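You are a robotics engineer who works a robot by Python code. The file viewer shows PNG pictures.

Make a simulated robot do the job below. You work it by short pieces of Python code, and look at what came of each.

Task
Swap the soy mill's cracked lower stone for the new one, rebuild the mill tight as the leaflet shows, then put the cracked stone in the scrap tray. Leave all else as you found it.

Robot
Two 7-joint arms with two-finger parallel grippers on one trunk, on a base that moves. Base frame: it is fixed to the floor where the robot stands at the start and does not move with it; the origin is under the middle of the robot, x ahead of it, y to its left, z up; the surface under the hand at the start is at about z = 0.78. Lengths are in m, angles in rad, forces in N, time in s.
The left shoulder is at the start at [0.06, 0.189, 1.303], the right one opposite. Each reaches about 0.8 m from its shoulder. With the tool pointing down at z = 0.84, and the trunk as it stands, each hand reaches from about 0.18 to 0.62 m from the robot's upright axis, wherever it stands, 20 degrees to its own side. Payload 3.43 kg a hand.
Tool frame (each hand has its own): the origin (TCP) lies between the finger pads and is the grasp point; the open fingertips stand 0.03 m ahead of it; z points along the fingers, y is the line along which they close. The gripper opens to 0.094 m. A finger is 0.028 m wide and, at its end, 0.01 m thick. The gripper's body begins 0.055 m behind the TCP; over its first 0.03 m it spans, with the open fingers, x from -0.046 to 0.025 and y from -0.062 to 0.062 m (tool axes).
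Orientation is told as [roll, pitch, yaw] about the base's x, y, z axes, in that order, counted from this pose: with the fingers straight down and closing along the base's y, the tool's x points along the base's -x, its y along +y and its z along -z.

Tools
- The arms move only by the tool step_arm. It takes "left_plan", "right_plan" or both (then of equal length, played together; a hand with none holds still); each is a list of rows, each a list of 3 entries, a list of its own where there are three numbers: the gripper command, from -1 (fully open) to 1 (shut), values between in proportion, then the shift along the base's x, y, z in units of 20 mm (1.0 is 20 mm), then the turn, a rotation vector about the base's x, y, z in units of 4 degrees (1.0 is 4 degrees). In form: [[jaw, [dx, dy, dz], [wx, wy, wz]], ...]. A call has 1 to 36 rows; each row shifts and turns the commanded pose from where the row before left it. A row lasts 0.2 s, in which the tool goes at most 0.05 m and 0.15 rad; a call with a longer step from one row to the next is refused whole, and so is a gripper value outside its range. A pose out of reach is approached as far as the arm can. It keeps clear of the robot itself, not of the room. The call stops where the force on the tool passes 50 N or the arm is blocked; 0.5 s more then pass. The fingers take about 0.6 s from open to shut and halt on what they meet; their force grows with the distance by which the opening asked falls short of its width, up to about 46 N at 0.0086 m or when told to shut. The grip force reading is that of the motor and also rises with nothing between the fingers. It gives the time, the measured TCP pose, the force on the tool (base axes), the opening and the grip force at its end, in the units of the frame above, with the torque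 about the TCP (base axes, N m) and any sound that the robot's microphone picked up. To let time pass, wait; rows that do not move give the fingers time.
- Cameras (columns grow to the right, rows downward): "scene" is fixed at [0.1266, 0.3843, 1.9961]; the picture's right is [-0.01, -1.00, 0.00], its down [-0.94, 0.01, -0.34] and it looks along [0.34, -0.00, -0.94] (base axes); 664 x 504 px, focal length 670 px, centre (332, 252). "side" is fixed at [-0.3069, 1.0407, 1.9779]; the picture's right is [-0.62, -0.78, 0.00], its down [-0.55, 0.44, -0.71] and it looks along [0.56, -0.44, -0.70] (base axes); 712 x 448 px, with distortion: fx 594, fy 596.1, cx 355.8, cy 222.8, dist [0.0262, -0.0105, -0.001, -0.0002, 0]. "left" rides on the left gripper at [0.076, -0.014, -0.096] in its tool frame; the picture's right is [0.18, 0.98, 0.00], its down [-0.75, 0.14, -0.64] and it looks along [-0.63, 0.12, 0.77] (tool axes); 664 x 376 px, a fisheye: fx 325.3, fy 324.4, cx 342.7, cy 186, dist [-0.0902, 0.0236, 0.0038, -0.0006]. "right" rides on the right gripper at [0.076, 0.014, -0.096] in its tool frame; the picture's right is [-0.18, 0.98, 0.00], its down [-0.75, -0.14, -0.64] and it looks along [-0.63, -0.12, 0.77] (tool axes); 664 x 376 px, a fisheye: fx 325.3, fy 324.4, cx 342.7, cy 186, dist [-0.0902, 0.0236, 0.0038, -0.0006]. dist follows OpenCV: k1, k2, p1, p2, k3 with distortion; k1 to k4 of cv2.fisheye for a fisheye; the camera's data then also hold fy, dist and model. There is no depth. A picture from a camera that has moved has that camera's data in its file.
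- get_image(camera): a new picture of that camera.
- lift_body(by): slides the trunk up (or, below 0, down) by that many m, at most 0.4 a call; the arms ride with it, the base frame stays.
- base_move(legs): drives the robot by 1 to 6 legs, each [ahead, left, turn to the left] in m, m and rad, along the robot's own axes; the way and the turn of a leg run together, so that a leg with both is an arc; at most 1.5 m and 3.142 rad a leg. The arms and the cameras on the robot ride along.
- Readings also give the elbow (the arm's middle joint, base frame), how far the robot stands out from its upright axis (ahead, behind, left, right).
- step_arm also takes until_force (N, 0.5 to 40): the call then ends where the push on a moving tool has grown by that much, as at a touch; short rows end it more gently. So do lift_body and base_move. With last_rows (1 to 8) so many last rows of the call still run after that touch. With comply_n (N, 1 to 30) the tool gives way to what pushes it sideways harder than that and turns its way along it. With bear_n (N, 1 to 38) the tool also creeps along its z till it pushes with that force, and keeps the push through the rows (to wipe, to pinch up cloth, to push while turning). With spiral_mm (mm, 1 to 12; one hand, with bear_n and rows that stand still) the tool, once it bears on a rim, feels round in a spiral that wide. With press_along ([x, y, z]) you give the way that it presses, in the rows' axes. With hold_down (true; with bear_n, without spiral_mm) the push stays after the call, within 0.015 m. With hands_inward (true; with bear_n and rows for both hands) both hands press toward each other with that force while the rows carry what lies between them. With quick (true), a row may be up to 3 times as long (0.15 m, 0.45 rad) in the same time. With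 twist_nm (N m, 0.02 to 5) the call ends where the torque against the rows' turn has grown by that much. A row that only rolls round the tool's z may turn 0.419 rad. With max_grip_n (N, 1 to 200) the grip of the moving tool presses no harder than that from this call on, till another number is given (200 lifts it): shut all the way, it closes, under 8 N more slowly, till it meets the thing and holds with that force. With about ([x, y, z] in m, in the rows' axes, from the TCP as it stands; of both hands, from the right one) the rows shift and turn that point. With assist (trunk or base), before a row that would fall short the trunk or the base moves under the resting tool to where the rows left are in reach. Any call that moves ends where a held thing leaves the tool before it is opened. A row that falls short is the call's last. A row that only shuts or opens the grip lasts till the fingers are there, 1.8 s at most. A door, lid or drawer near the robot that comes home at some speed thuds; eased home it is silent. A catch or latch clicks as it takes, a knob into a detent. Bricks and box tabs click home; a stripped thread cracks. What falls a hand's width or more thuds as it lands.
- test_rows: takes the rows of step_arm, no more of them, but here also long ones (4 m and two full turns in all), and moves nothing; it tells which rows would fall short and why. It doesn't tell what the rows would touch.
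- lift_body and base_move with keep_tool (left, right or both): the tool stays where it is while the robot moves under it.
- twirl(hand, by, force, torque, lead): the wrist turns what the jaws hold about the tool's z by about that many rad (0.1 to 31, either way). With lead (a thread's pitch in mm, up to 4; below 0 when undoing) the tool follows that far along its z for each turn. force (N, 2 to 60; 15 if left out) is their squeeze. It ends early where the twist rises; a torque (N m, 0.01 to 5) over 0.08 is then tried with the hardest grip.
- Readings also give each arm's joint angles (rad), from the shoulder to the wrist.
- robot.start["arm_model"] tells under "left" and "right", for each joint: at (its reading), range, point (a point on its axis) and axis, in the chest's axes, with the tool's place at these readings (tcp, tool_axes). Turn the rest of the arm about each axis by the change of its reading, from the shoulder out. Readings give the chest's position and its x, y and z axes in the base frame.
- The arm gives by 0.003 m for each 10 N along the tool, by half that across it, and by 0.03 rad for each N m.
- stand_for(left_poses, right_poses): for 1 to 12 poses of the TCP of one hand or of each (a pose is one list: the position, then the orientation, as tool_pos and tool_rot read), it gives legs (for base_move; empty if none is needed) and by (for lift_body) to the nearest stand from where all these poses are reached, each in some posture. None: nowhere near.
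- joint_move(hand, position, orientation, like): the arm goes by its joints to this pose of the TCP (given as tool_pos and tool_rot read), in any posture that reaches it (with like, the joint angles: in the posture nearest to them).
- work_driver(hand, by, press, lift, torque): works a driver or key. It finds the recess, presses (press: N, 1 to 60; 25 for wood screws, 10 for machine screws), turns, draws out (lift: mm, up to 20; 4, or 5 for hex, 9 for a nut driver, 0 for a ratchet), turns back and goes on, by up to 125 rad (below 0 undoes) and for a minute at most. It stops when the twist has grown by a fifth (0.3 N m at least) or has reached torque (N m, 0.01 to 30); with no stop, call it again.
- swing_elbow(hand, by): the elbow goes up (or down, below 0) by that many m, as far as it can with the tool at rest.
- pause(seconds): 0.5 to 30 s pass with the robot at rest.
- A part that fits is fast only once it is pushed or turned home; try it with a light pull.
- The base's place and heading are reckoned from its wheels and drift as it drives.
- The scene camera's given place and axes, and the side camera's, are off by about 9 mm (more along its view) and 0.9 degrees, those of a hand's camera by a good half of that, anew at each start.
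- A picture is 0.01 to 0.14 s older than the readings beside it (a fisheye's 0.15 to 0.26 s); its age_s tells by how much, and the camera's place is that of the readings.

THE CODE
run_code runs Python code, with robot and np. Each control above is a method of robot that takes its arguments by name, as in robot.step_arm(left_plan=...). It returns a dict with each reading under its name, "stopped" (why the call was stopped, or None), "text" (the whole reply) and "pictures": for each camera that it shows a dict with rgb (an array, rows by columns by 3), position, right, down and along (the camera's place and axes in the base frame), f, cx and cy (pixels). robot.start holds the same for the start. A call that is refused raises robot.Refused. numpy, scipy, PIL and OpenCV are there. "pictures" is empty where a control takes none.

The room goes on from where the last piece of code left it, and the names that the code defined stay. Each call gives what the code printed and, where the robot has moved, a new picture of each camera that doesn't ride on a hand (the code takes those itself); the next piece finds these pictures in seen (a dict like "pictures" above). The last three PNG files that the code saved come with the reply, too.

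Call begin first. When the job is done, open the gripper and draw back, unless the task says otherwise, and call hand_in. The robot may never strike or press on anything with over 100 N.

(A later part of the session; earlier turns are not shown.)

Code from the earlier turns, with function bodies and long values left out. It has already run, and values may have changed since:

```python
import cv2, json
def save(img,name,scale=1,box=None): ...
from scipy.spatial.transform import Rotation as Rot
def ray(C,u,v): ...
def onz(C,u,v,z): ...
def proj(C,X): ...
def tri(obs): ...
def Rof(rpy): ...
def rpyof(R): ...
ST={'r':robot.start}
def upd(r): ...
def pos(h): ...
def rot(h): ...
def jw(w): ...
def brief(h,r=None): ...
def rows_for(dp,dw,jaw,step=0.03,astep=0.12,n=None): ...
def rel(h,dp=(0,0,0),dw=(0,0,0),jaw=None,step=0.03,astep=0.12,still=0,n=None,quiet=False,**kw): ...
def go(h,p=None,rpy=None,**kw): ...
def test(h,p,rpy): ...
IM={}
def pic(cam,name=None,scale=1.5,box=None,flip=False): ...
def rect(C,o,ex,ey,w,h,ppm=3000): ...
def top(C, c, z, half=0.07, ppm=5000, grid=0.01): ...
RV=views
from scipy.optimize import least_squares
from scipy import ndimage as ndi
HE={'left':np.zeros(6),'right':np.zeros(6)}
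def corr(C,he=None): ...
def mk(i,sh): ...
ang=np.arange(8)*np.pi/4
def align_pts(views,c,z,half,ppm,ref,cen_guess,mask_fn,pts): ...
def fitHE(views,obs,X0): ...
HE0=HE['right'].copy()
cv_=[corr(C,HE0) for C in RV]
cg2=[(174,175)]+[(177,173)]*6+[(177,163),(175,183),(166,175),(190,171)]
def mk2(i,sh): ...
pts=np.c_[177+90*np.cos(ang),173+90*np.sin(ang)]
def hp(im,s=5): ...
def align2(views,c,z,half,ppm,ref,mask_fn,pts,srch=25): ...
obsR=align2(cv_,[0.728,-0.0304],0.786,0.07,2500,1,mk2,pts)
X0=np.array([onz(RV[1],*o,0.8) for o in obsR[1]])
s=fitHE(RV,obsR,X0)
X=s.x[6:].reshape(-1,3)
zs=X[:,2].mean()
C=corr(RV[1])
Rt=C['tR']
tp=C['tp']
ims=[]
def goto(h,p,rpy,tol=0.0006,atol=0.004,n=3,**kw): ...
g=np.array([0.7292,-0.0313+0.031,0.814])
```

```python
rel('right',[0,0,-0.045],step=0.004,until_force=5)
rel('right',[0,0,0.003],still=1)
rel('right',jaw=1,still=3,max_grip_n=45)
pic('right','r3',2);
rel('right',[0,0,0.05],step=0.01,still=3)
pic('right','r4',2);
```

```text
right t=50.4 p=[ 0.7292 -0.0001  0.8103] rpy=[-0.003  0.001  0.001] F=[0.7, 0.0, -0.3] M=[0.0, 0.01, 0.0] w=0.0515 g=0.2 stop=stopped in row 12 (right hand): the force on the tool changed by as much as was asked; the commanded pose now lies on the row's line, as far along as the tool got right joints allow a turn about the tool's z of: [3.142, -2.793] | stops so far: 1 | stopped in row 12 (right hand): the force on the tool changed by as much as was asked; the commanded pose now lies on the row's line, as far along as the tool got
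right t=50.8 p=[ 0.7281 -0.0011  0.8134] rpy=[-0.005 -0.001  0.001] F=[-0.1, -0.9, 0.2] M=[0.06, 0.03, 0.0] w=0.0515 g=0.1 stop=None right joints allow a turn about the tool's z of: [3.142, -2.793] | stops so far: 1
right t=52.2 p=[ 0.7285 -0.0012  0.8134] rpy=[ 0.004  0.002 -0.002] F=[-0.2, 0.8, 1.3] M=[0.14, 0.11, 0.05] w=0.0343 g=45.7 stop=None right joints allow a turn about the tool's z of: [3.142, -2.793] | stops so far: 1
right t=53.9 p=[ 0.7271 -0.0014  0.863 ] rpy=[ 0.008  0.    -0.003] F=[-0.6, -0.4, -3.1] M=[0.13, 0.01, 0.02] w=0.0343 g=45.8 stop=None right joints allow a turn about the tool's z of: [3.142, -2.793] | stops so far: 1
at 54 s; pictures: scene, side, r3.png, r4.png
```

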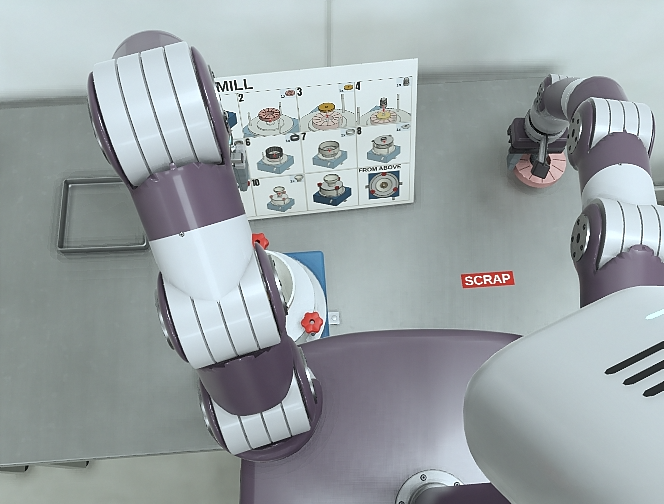

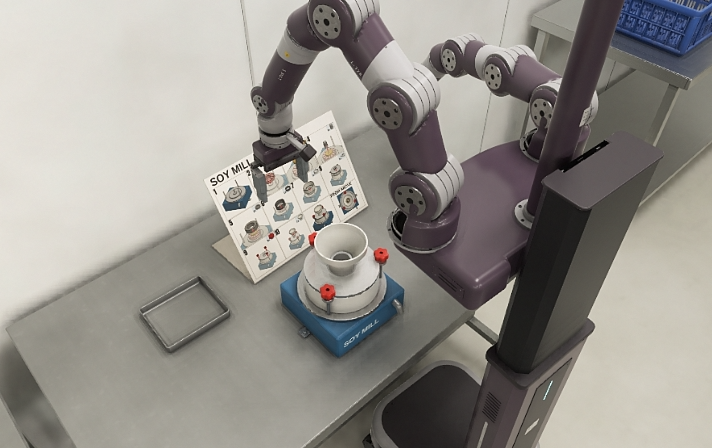

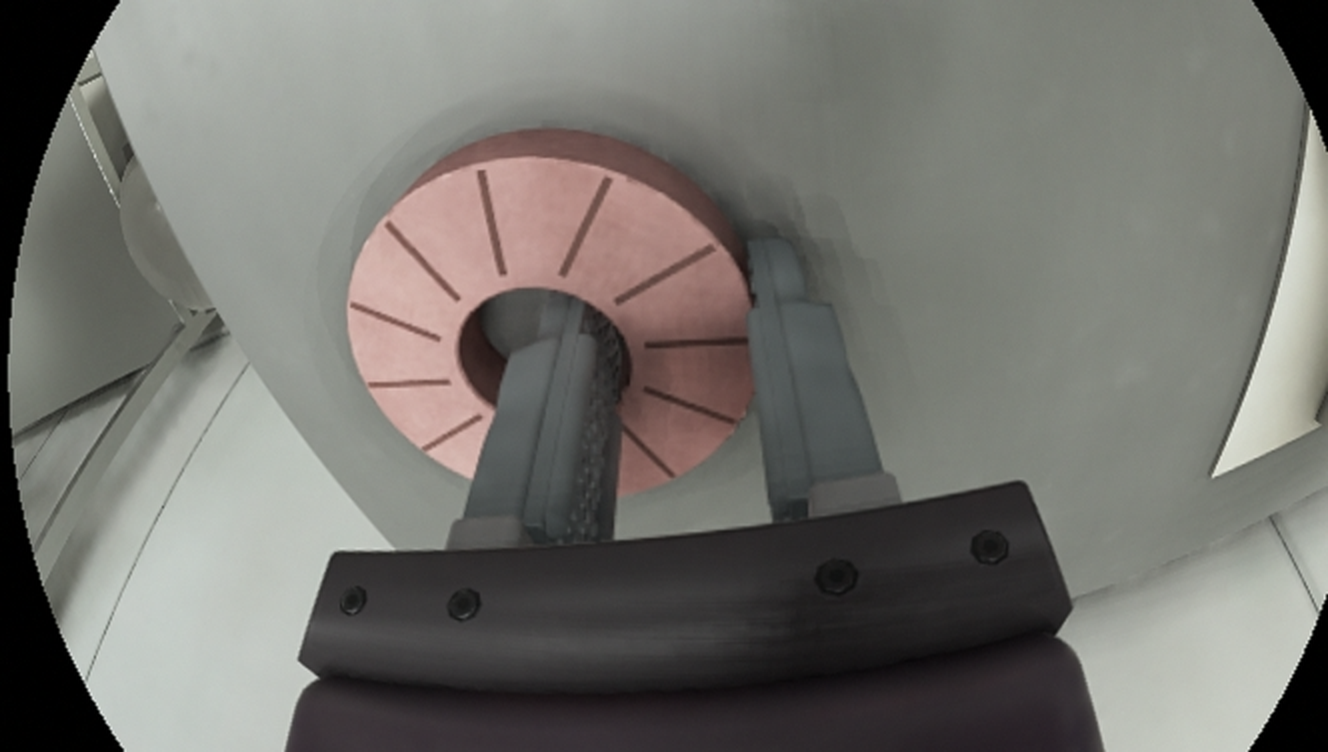

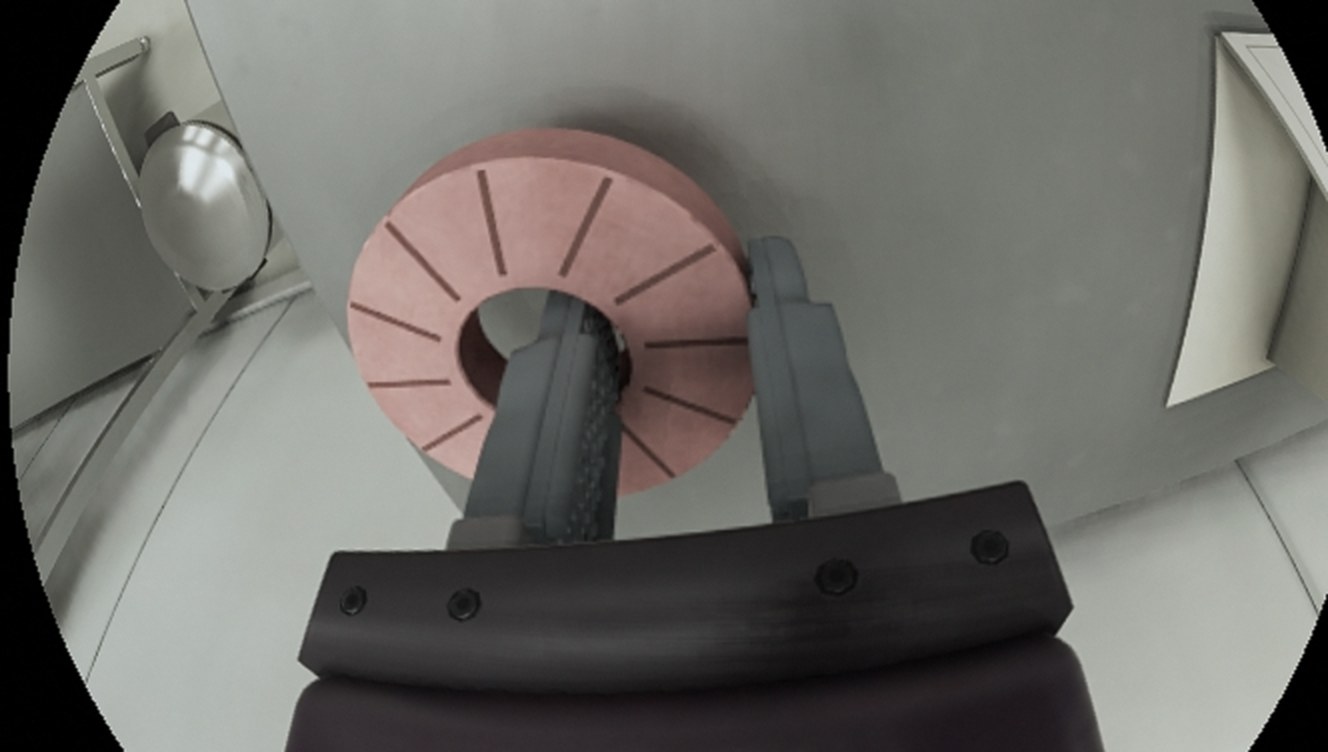

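```python
go('right',[0.60,-0.04,0.93],[0,0,0],step=0.02)
go('left',[0.52,0.56,1.15],[0,0,0])
r=upd(robot.base_move(legs=[[-0.12,0,0],[0,0.24,0]]));print(r['text'])
```

```text
right t=56.0 p=[ 0.6023 -0.0399  0.9298] rpy=[-0.004 -0.002  0.   ] F=[0.1, -0.5, -3.2] M=[0.09, -0.01, 0.0] w=0.0343 g=45.5 stop=None right joints allow a turn about the tool's z of: [3.316, -2.618] | stops so far: 1
left t=57.0 p=[0.5195 0.5603 1.1493] rpy=[-0.003  0.004  0.   ] F=[0.1, 0.3, -0.3] M=[-0.03, 0.05, 0.02] w=0.0937 g=0.1 stop=None left joints allow a turn about the tool's z of: [2.618, -3.316] | stops so far: 1
time: 60.1
left_tool_pos: [0.4004, 0.796, 1.1497]
left_tool_rot: [-0.001, 0.003, -0.002]
left_force: [-0.2, 0.1, -0.5]
left_moment: [-0.01, -0.01, 0.0]
left_grip_width: 0.0937
left_grip_force: 0.0
left_joint angles: [0.354, 0.288, 0.246, 2.115, 0.0, 0.49, -0.358]
left_elbow: [0.2486, 0.7442, 1.5774]
right_tool_pos: [0.4799, 0.1968, 0.9308]
right_tool_rot: [-0.007, -0.002, -0.003]
right_force: [0.9, 0.5, -3.6]
right_moment: [0.09, 0.01, 0.01]
right_grip_width: 0.0343
right_grip_force: 45.4
right_joint angles: [0.291, 1.028, 0.297, 1.602, -0.023, 0.209, -0.265]
right_elbow: [0.3901, 0.2206, 1.394]
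trunk travel left (down, up): [-0.878, 0.112]
robot x, y, heading: [0.0429, 0.4955, 0.0]
stands out: [0.483, 0.258, 0.361, 0.349]
chest position: [0.047, 0.498, 1.3054]
chest axes: [[1.0, 0.0014, -0.002], [-0.0014, 1.0, -0.001], [0.002, 0.001, 1.0]]
stops so far: 1
at 60 s; pictures: scene, side
```

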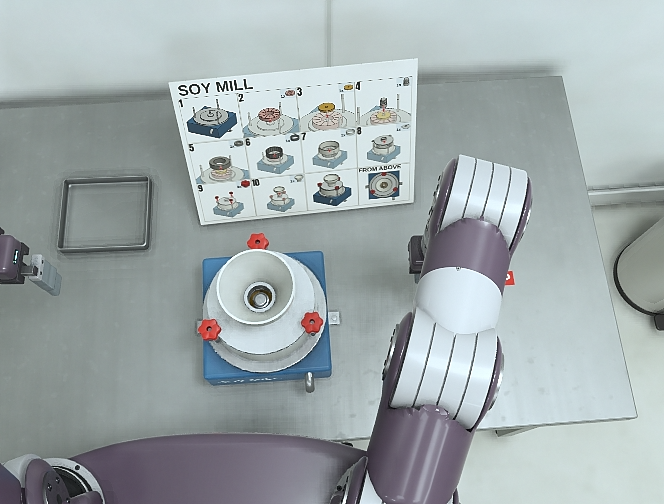

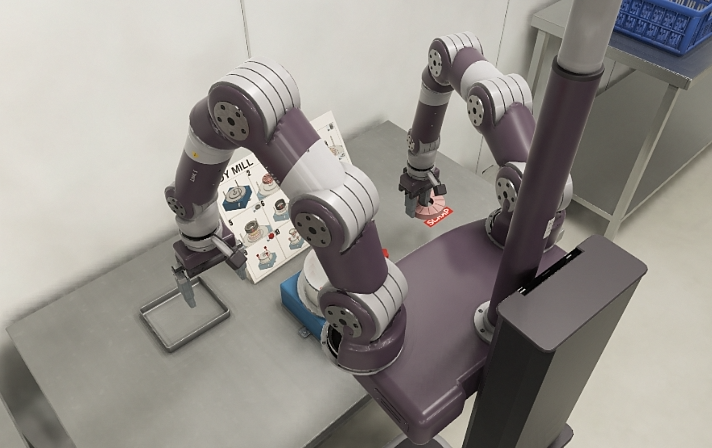

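```python
goto('right',[0.55,0.29,0.83],[0,0,0],step=0.02)
rel('right',[0,0,-0.025],step=0.003,until_force=4)
rel('right',jaw=jw(0.05),still=3)
PL={'new':(pos('right'),rpyof(rot('right')))}
rel('right',[0,0,0.06],step=0.015)
go('right',[0.45,0.28,1.08],[0,0,0],jaw=-1)
go('right',[0.43,0.36,1.08],[0,0,1.57],still=2)
pic('right','m1',2);
```

```text
right t=63.8 p=[0.5486 0.2908 0.8291] rpy=[ 0.     0.    -0.003] F=[0.3, 0.4, -2.3] M=[0.12, 0.03, -0.01] w=0.034 g=45.6 stop=None right joints allow a turn about the tool's z of: [2.967, -2.967] | stops so far: 1
right t=66.0 p=[0.5504 0.2918 0.8128] rpy=[ 0.     0.    -0.003] F=[0.3, -0.9, -2.9] M=[0.12, 0.02, 0.0] w=0.034 g=45.8 stop=stopped in row 8 (right hand): the force on the tool changed by as much as was asked; the commanded pose now lies on the row's line, as far along as the tool got right joints allow a turn about the tool's z of: [2.967, -2.967] | stops so far: 1 | stopped in row 8 (right hand): the force on the tool changed by as much as was asked; the commanded pose now lies on the row's line, as far along as the tool got
right t=67.2 p=[0.5502 0.2921 0.8129] rpy=[ 0.     0.002 -0.003] F=[-0.7, 0.1, -1.7] M=[0.0, -0.03, 0.02] w=0.0506 g=0.0 stop=None right joints allow a turn about the tool's z of: [2.967, -2.967] | stops so far: 1
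right t=68.5 p=[0.55   0.2897 0.8727] rpy=[ 0.     0.002 -0.003] F=[0.2, 0.3, -0.1] M=[-0.01, -0.01, 0.02] w=0.0506 g=0.1 stop=None right joints allow a turn about the tool's z of: [2.967, -2.967] | stops so far: 1
right t=70.6 p=[0.4511 0.2808 1.08  ] rpy=[0.    0.002 0.004] F=[0.4, -0.2, -0.8] M=[0.02, -0.01, -0.04] w=0.0938 g=0.1 stop=None right joints allow a turn about the tool's z of: [2.967, -2.793] | stops so far: 1
right t=74.2 p=[0.4305 0.3607 1.0806] rpy=[-0.001 -0.005  1.568] F=[0.2, 0.1, 0.0] M=[-0.04, -0.01, 0.0] w=0.0938 g=0.0 stop=None right joints allow a turn about the tool's z of: [4.363, -1.571] | stops so far: 1
at 74 s; pictures: scene, side, m1.png
```

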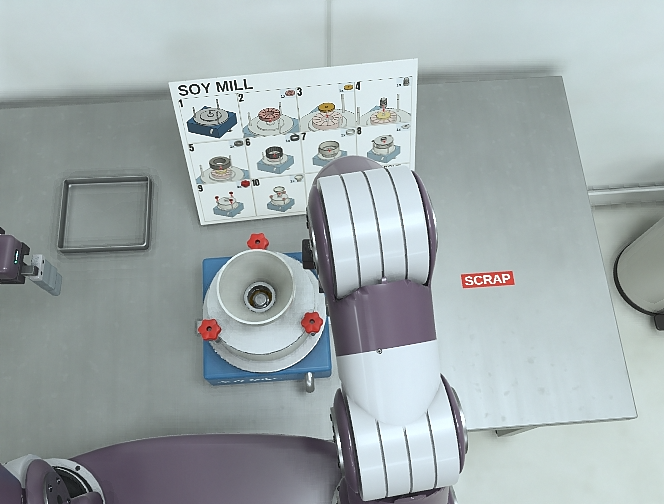

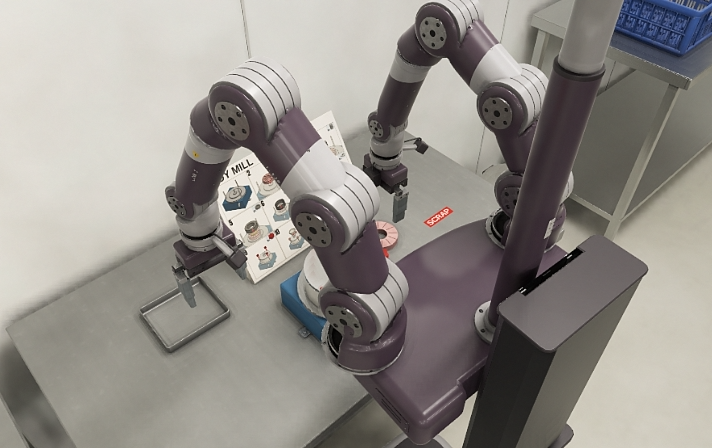

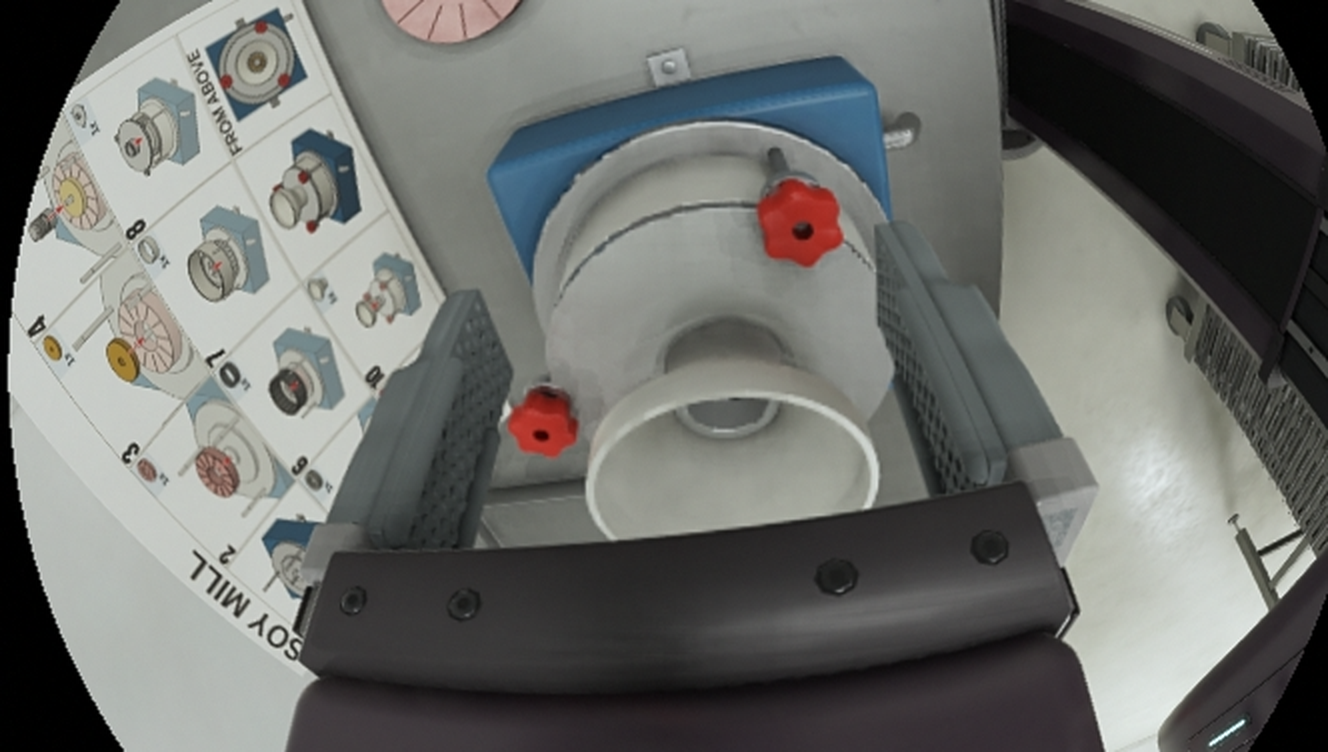

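```python
def shot(h,p,rp,**kw):
    go(h,p,rp,still=2,quiet=True,**kw); return pic(h)
MR=[IM['m1']]
MR.append(shot('right',[0.43,0.47,1.10],[0,0,1.57]))
MR.append(shot('right',[0.43,0.48,1.10],[0,0,0.8]))
MR.append(shot('right',[0.42,0.49,1.10],[0,0,0.0]))
MR.append(shot('right',[0.45,0.49,1.10],[0,0,-0.9]))
go('right',[0.40,0.22,1.08],[0,0,0]);
ML=[]
ML.append(shot('left',[0.43,0.60,1.10],[0,0,-1.57]))
ML.append(shot('left',[0.43,0.52,1.09],[0,0,-1.57]))
ML.append(shot('left',[0.43,0.52,1.10],[0,0,-0.8]))
ML.append(shot('left',[0.42,0.50,1.10],[0,0,0.0]))
ML.append(shot('left',[0.44,0.50,1.10],[0,0,0.9]))
ML.append(shot('left',[0.44,0.50,1.10],[0,0,1.6]))
ML.append(shot('left',[0.40,0.50,1.10],[0,-0.3,0]))
ML.append(shot('left',[0.42,0.50,1.10],[0,0.25,0]))
ML.append(shot('left',[0.42,0.54,1.10],[-0.35,0,0]))
ML.append(shot('left',[0.42,0.47,1.10],[0.3,0,0]))
go('left',[0.42,0.70,1.10],[0,0,0]);
ims=[top(corr(C),[0.432,0.498],0.947,0.13,1500,0.05) for C in MR+ML]
save(np.vstack([np.hstack(ims[i:i+5]) for i in(0,5,10)]),'a.png')
```

```text
right t=85.2 p=[0.3988 0.2193 1.0811] rpy=[ 0.006  0.    -0.003] F=[0.0, 0.2, 0.0] M=[-0.03, 0.01, -0.01] w=0.0938 g=0.1 stop=None right joints allow a turn about the tool's z of: [3.316, -2.618] | stops so far: 1
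left t=108.7 p=[0.4184 0.7016 1.0995] rpy=[0.    0.005 0.   ] F=[-0.7, -0.3, 0.7] M=[0.02, -0.02, -0.01] w=0.0937 g=0.0 stop=None left joints allow a turn about the tool's z of: [2.967, -2.967] | stops so far: 1
at 109 s; pictures: scene, side, a.png
```

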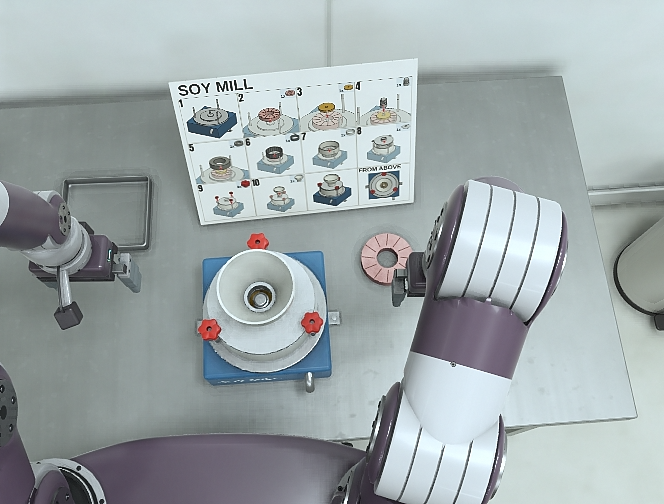

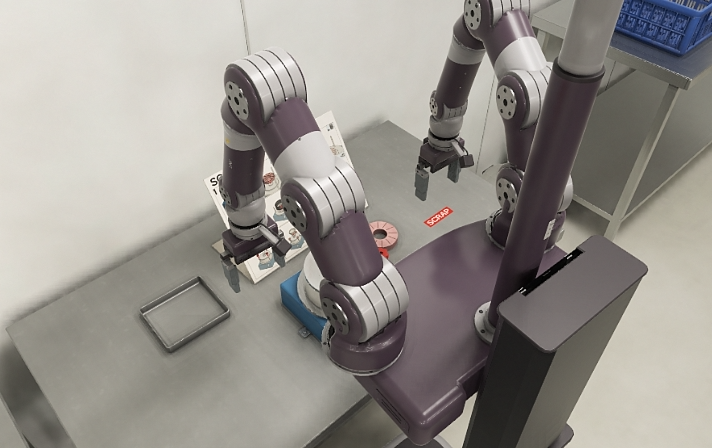

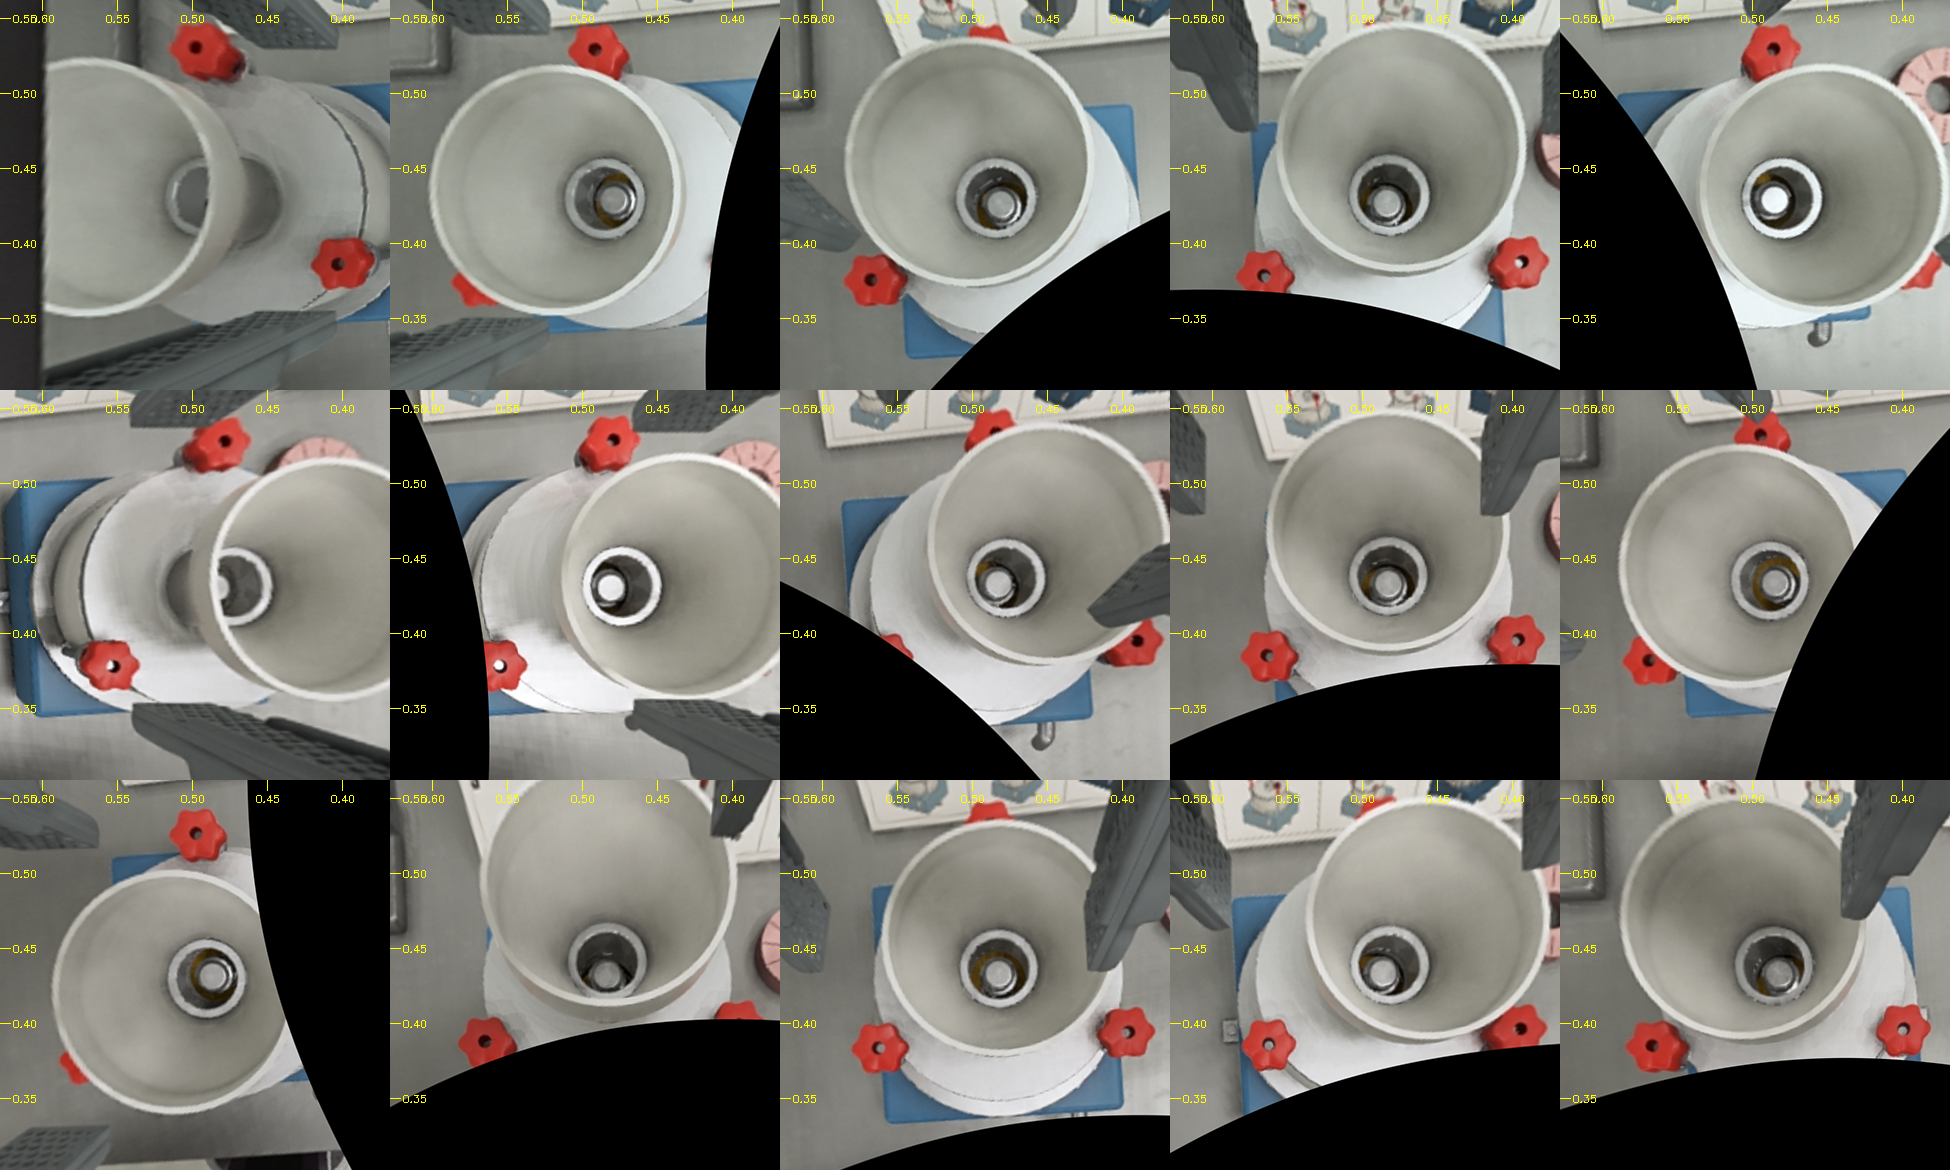

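```python
V=MR+ML
gs={'F':{0:(195,47),1:(205,49),4:(214,49),5:(225,51),6:(223,49),9:(200,45),10:(195,53)},
'R':{0:(338,264),3:(352,261),7:(357,251),8:(348,250),12:(348,251),13:(350,249),14:(343,249)},
'L':{2:(95,280),3:(94,276),5:(113,275),6:(109,275),8:(97,265),9:(88,270),11:(94,261),12:(98,268),13:(98,264),14:(92,265)}}
OB=[];tiles=[]
for k in gs:
    for i,(u,v) in gs[k].items():
        C=corr(V[i]);c=np.array([0.562-v/1500,0.628-u/1500])
        im=top(C,c,0.947,0.012,6000,0).astype(float)
        red=(im[...,0]-im[...,1])
        yy,xx=np.mgrid[:144,:144]
        lab,n=ndi.label(red<0.62*np.percentile(red,70));l=lab[72,72]
        m=lab==l;cy,cx=ndi.center_of_mass(m)
        X=np.array([c[0]+0.012-cy/6000,c[1]+0.012-cx/6000,0.947])
        t=im.astype(np.uint8).copy();cv2.circle(t,(int(cx),int(cy)),2,(0,255,0),-1);cv2.circle(t,(int(cx),int(cy)),int(np.sqrt(m.sum()/np.pi)),(0,255,0),1);tiles.append(t)
        if m.sum()<4000: OB.append((k,i,proj(C,X)[0]))
save(np.vstack([np.hstack(tiles[i:i+8]) for i in(0,8,16)]),'a.png')
names=['F','R','L']
def res(x):
    out=[]
    for k,i,o in OB:
        C=corr(V[i],x[:6] if i>=5 else None);out+=list(proj(C,x[6+3*names.index(k):9+3*names.index(k)])[0]-o)
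    return np.r_[out,x[:3]/0.005*0.5,x[3:6]/0.009*0.5]
s=least_squares(res,np.r_[np.zeros(6),0.53,0.49,0.947,0.39,0.4,0.947,0.38,0.56,0.947],x_scale=0.001)
print(s.x[:6]);print(s.x[6:].reshape(3,3));print(np.sqrt(np.mean(s.fun**2)));print(s.fun[:-6].reshape(-1,2).round(1).tolist())
KN=dict(zip(names,s.x[6:].reshape(3,3)));HE['left']=s.x[:6];MC=s.x[6:].reshape(3,3).mean(0);print(MC,[ (np.linalg.norm((KN[k]-MC)[:2]),np.degrees(np.arctan2(*(KN[k]-MC)[1::-1]))) for k in KN])
```

```text
[ 0.0081 -0.001  -0.0052 -0.0024 -0.      0.0021]
[[0.526  0.4882 0.9552]
 [0.3871 0.3976 0.9556]
 [0.3772 0.563  0.9542]]
0.7250806584582707
[[-0.3, -1.3], [-0.4, 0.3], [0.3, 0.5], [0.1, 0.0], [-0.8, 0.2], [0.6, 1.4], [0.5, -0.0], [-0.0, -0.7], [0.5, 1.4], [-1.4, -0.5], [0.5, 0.3], [1.4, -0.0], [-0.8, -0.3], [-0.1, -0.0], [-1.9, 1.2], [-1.0, 0.2], [-0.4, -1.1], [-1.0, 0.3], [0.9, 0.3], [0.1, 0.1], [1.2, 0.1], [-0.4, -1.2], [-0.4, 0.4]]
[0.4301 0.4829 0.955 ] [(np.float64(0.09606327647076039), np.float64(3.1417930705101718)), (np.float64(0.09558958171226514), np.float64(-116.73943904825101)), (np.float64(0.09599927835870979), np.float64(123.44587196065355))]
at 109 s; pictures: a.png
```

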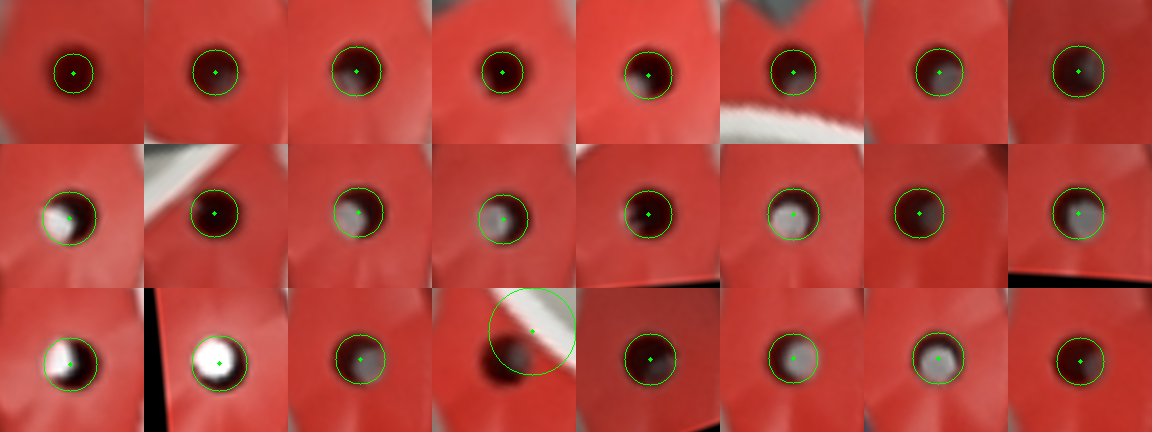

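```python
test('right',[0.40,0.30,0.99],[0,-0.9,1.2])
C=shot('right',[0.40,0.30,0.99],[0,-0.9,1.2]);brief('right');IM['s1']=C
def side(C,c,z0,z1,half=0.13,ppm=4000,grid=0.01,d=None):
    # vertical plane through c, facing the camera
    c=np.array(c[:2]);d=(c-C['position'][:2]) if d is None else np.array(d,float);d=d/np.linalg.norm(d);e=np.array([d[1],-d[0],0])
    o=np.r_[c,z1]-e*half
    im=rect(C,o,e,np.array([0,0,-1.]),2*half,z1-z0,ppm).copy()
    for k in np.arange(np.ceil(z0/grid),np.floor(z1/grid)+1):
        v=int(round((z1-k*grid)*ppm));cv2.line(im,(0,v),(10,v),(255,255,0),1);cv2.putText(im,f'{k*grid:.2f}',(12,v+4),0,0.35,(255,255,0),1)
        cv2.line(im,(int(half*ppm)-3,v),(int(half*ppm)+3,v),(0,255,0),1)
    for k in np.arange(-int(half/grid),int(half/grid)+1):
        u=int(round((half+k*grid)*ppm));cv2.line(im,(u,0),(u,10),(255,255,0),1);cv2.putText(im,f'{k:d}',(u-5,22),0,0.35,(255,255,0),1)
    return im
save(side(corr(C),MC,0.80,1.04),'a.png');save(C['rgb'][::-1,::-1],'b.png',2)
```

```text
every row is in reach
right t=111.8 p=[0.4002 0.303  0.9878] rpy=[-0.009 -0.897  1.205] F=[-0.3, -0.5, 0.3] M=[-0.01, -0.01, 0.0] w=0.0938 g=0.0 stop=None right joints allow a turn about the tool's z of: [6.283, 0.0] | stops so far: 1
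at 112 s; pictures: scene, side, a.png, b.png
```

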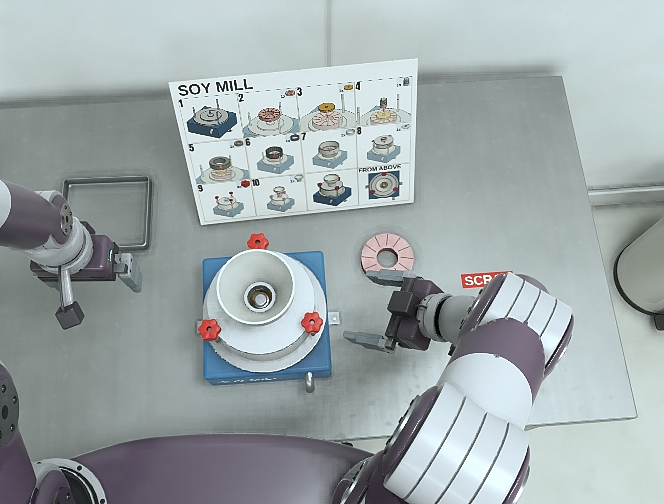

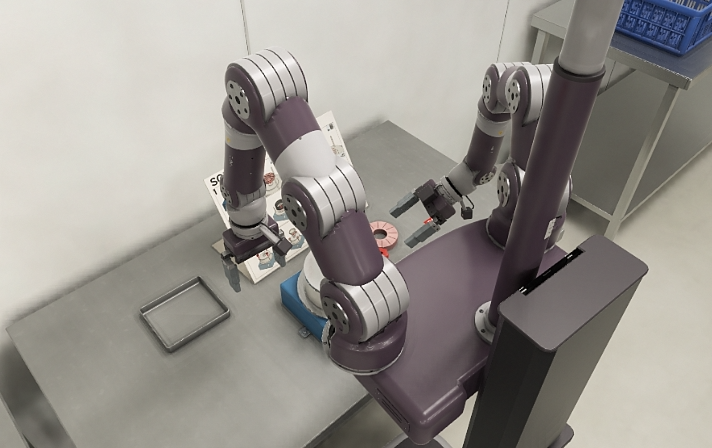

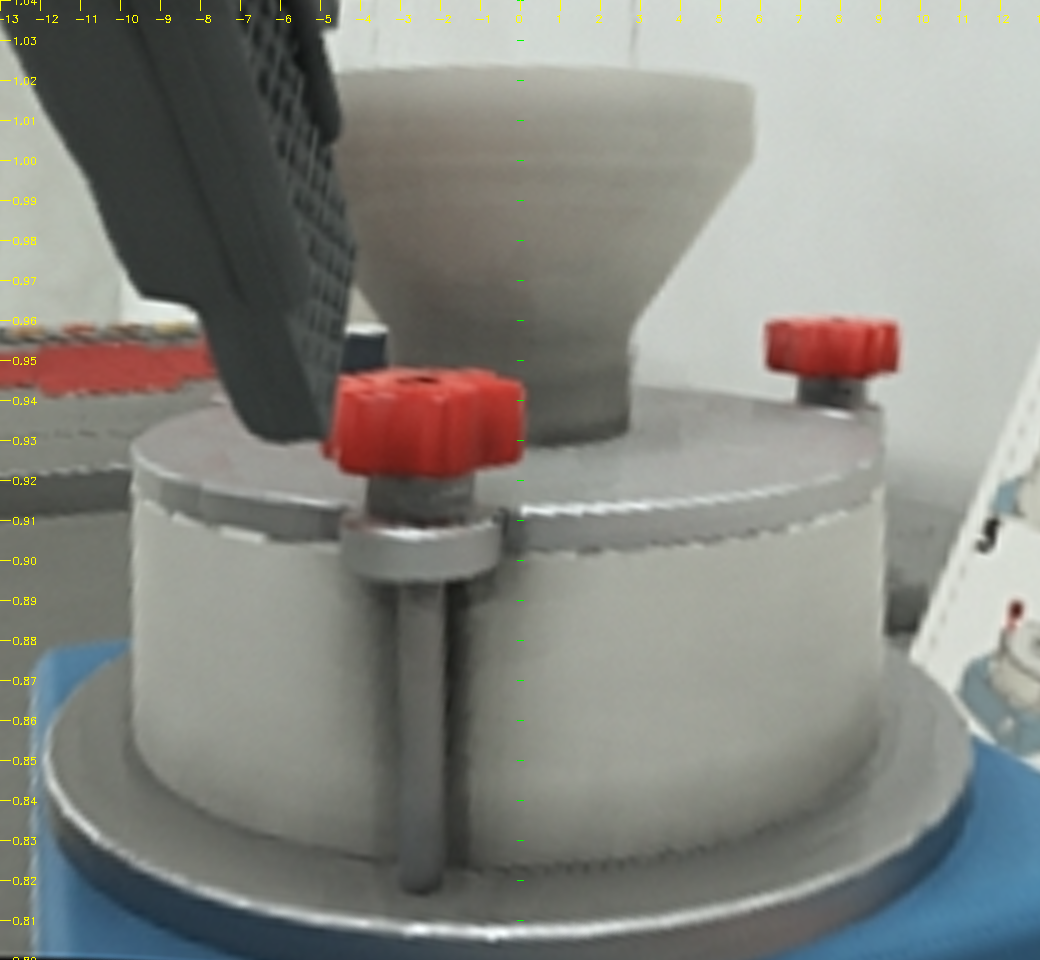

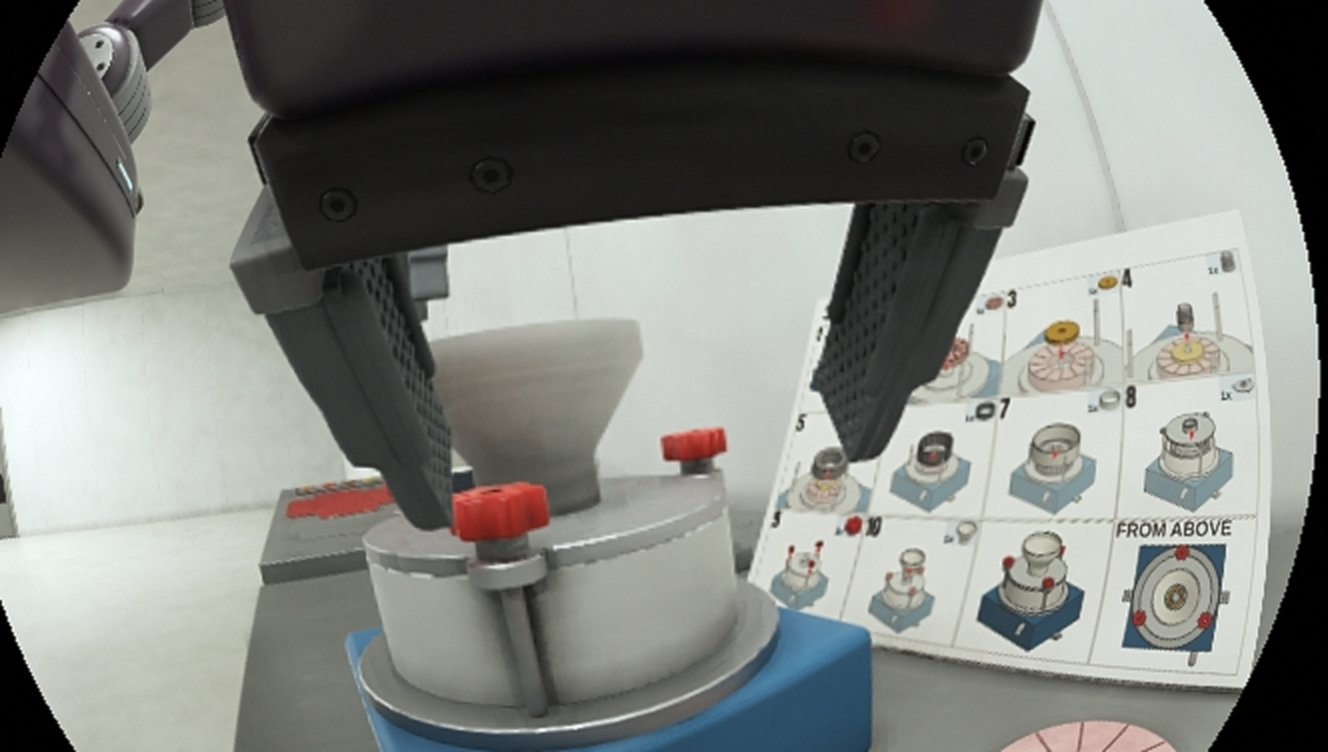

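```python
def ov(C,circles,scale=3,box=None,pts=(),flip=False,n=90):
    C=corr(C)
    im=cv2.resize(np.ascontiguousarray(C['rgb']),None,fx=scale,fy=scale,interpolation=cv2.INTER_CUBIC)
    cols=[(0,255,0),(255,0,255),(0,200,255),(255,255,0),(255,128,0),(0,0,255),(255,0,0)]
    a=np.linspace(0,2*np.pi,n,endpoint=False);allp=[]
    for j,(c,z,r) in enumerate(circles):
        uv=(proj(C,np.c_[c[0]+r*np.cos(a),c[1]+r*np.sin(a),np.full(n,z)])+0.5)*scale-0.5;allp.append(uv)
        for u,v in uv: cv2.circle(im,(int(round(u)),int(round(v))),1,cols[j%7],-1)
    for X in pts:
        u,v=(proj(C,X)[0]+0.5)*scale-0.5;cv2.drawMarker(im,(int(round(u)),int(round(v))),(0,255,0),0,12,1)
    if box is None:
        q=np.vstack(allp);box=[q[:,0].min()-30,q[:,1].min()-30,q[:,0].max()+30,q[:,1].max()+30]
    else: box=[b*scale for b in box]
    x0,y0,x1,y1=[int(max(0,b)) for b in box];im=im[y0:y1,x0:x1]
    return im[::-1,::-1] if flip else im
def tile(ims,w=None):
    H=max(i.shape[0] for i in ims);W=max(i.shape[1] for i in ims);w=w or len(ims)
    ims=[np.pad(i,((0,H-i.shape[0]),(0,W-i.shape[1]),(0,0))) for i in ims]
    while len(ims)%w: ims.append(np.zeros_like(ims[0]))
    return np.vstack([np.hstack(ims[i:i+w]) for i in range(0,len(ims),w)])
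cs=[(MC,1.018,0.058),(MC,1.018,0.054),(MC,0.932,0.088),(MC,0.955,0.025),(MC,0.862,0.110)]
save(tile([ov(IM['s1'],cs,flip=True),ov(MR[0],cs,flip=True),ov(ML[0],cs,flip=True),ov(ML[7],cs,flip=True)],2),'a.png')
```

```text
at 112 s; pictures: a.png
```

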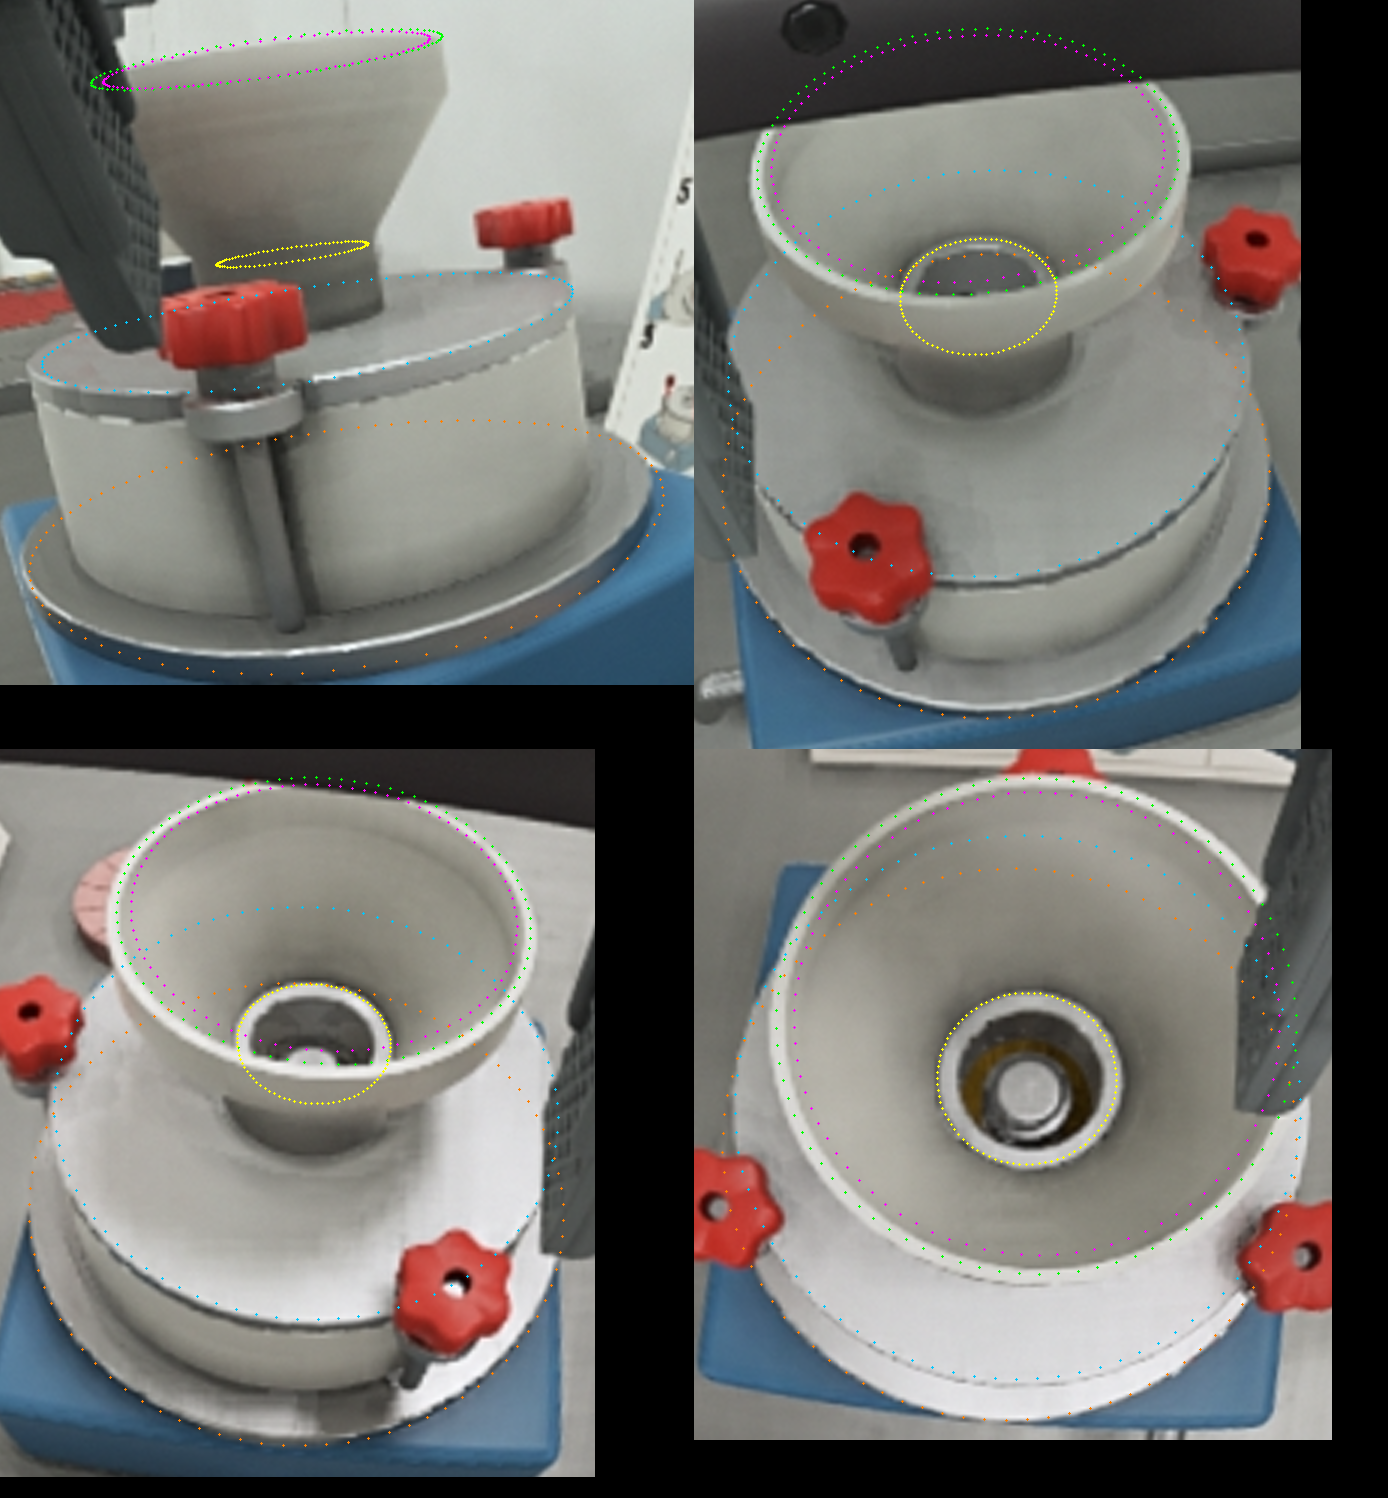

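```python
go('right',[0.38,0.20,1.05],[0,0,0],quiet=True)
def brief(h,r=None):
    r=r or ST['r']
    extra=[l for l in r['text'].split('\n') if not l.startswith(('time','left_','right_','trunk travel','robot x','stands out','chest ','stops so far','stopped in','left joints allow','right joints allow'))]
    st=r['stopped']
    if st: st=st.replace('the force on the tool changed by as much as was asked','FORCE').replace("; the commanded pose now lies on the row's line, as far along as the tool got",'')
    print(f"{h} t={r['time']} p={np.array(r[h+'_tool_pos'])} rpy={np.array(r[h+'_tool_rot'])} F={r[h+'_force']} M={r[h+'_moment']} w={r[h+'_grip_width']} g={r[h+'_grip_force']} stop={st}",' | '.join(extra))
goto('left',[MC[0],MC[1]+0.0575,1.065],[0,0,0],jaw=jw(0.024))
rel('left',[0,0,-0.032],step=0.005,until_force=4)
pic('left','a',2)
rel('left',jaw=1,still=3,max_grip_n=25)
PL['hopper_in']=(pos('left'),rpyof(rot('left')))
rel('left',[0,0,0.012],step=0.002,until_force=8,still=2)
pic('left','b',2);
```

```text
left t=118.7 p=[0.4299 0.5408 1.065 ] rpy=[ 0.005 -0.005 -0.001] F=[0.4, 0.5, -0.2] M=[-0.01, -0.01, -0.01] w=0.0239 g=0.2 stop=None 
left t=120.5 p=[0.4301 0.5408 1.0316] rpy=[ 0.005 -0.005 -0.001] F=[-0.7, 0.1, 0.6] M=[-0.03, 0.0, 0.0] w=0.0239 g=0.1 stop=None 
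left t=122.3 p=[0.4305 0.541  1.0335] rpy=[ 0.006 -0.003  0.   ] F=[-0.5, 0.0, 2.0] M=[-0.01, -0.03, -0.03] w=0.004 g=23.5 stop=None 
left t=124.2 p=[0.4313 0.5419 1.0455] rpy=[0.007 0.001 0.   ] F=[-0.6, -0.2, -0.9] M=[0.05, 0.06, -0.04] w=0.004 g=23.7 stop=None
at 124 s; pictures: scene, side, a.png, b.png
```

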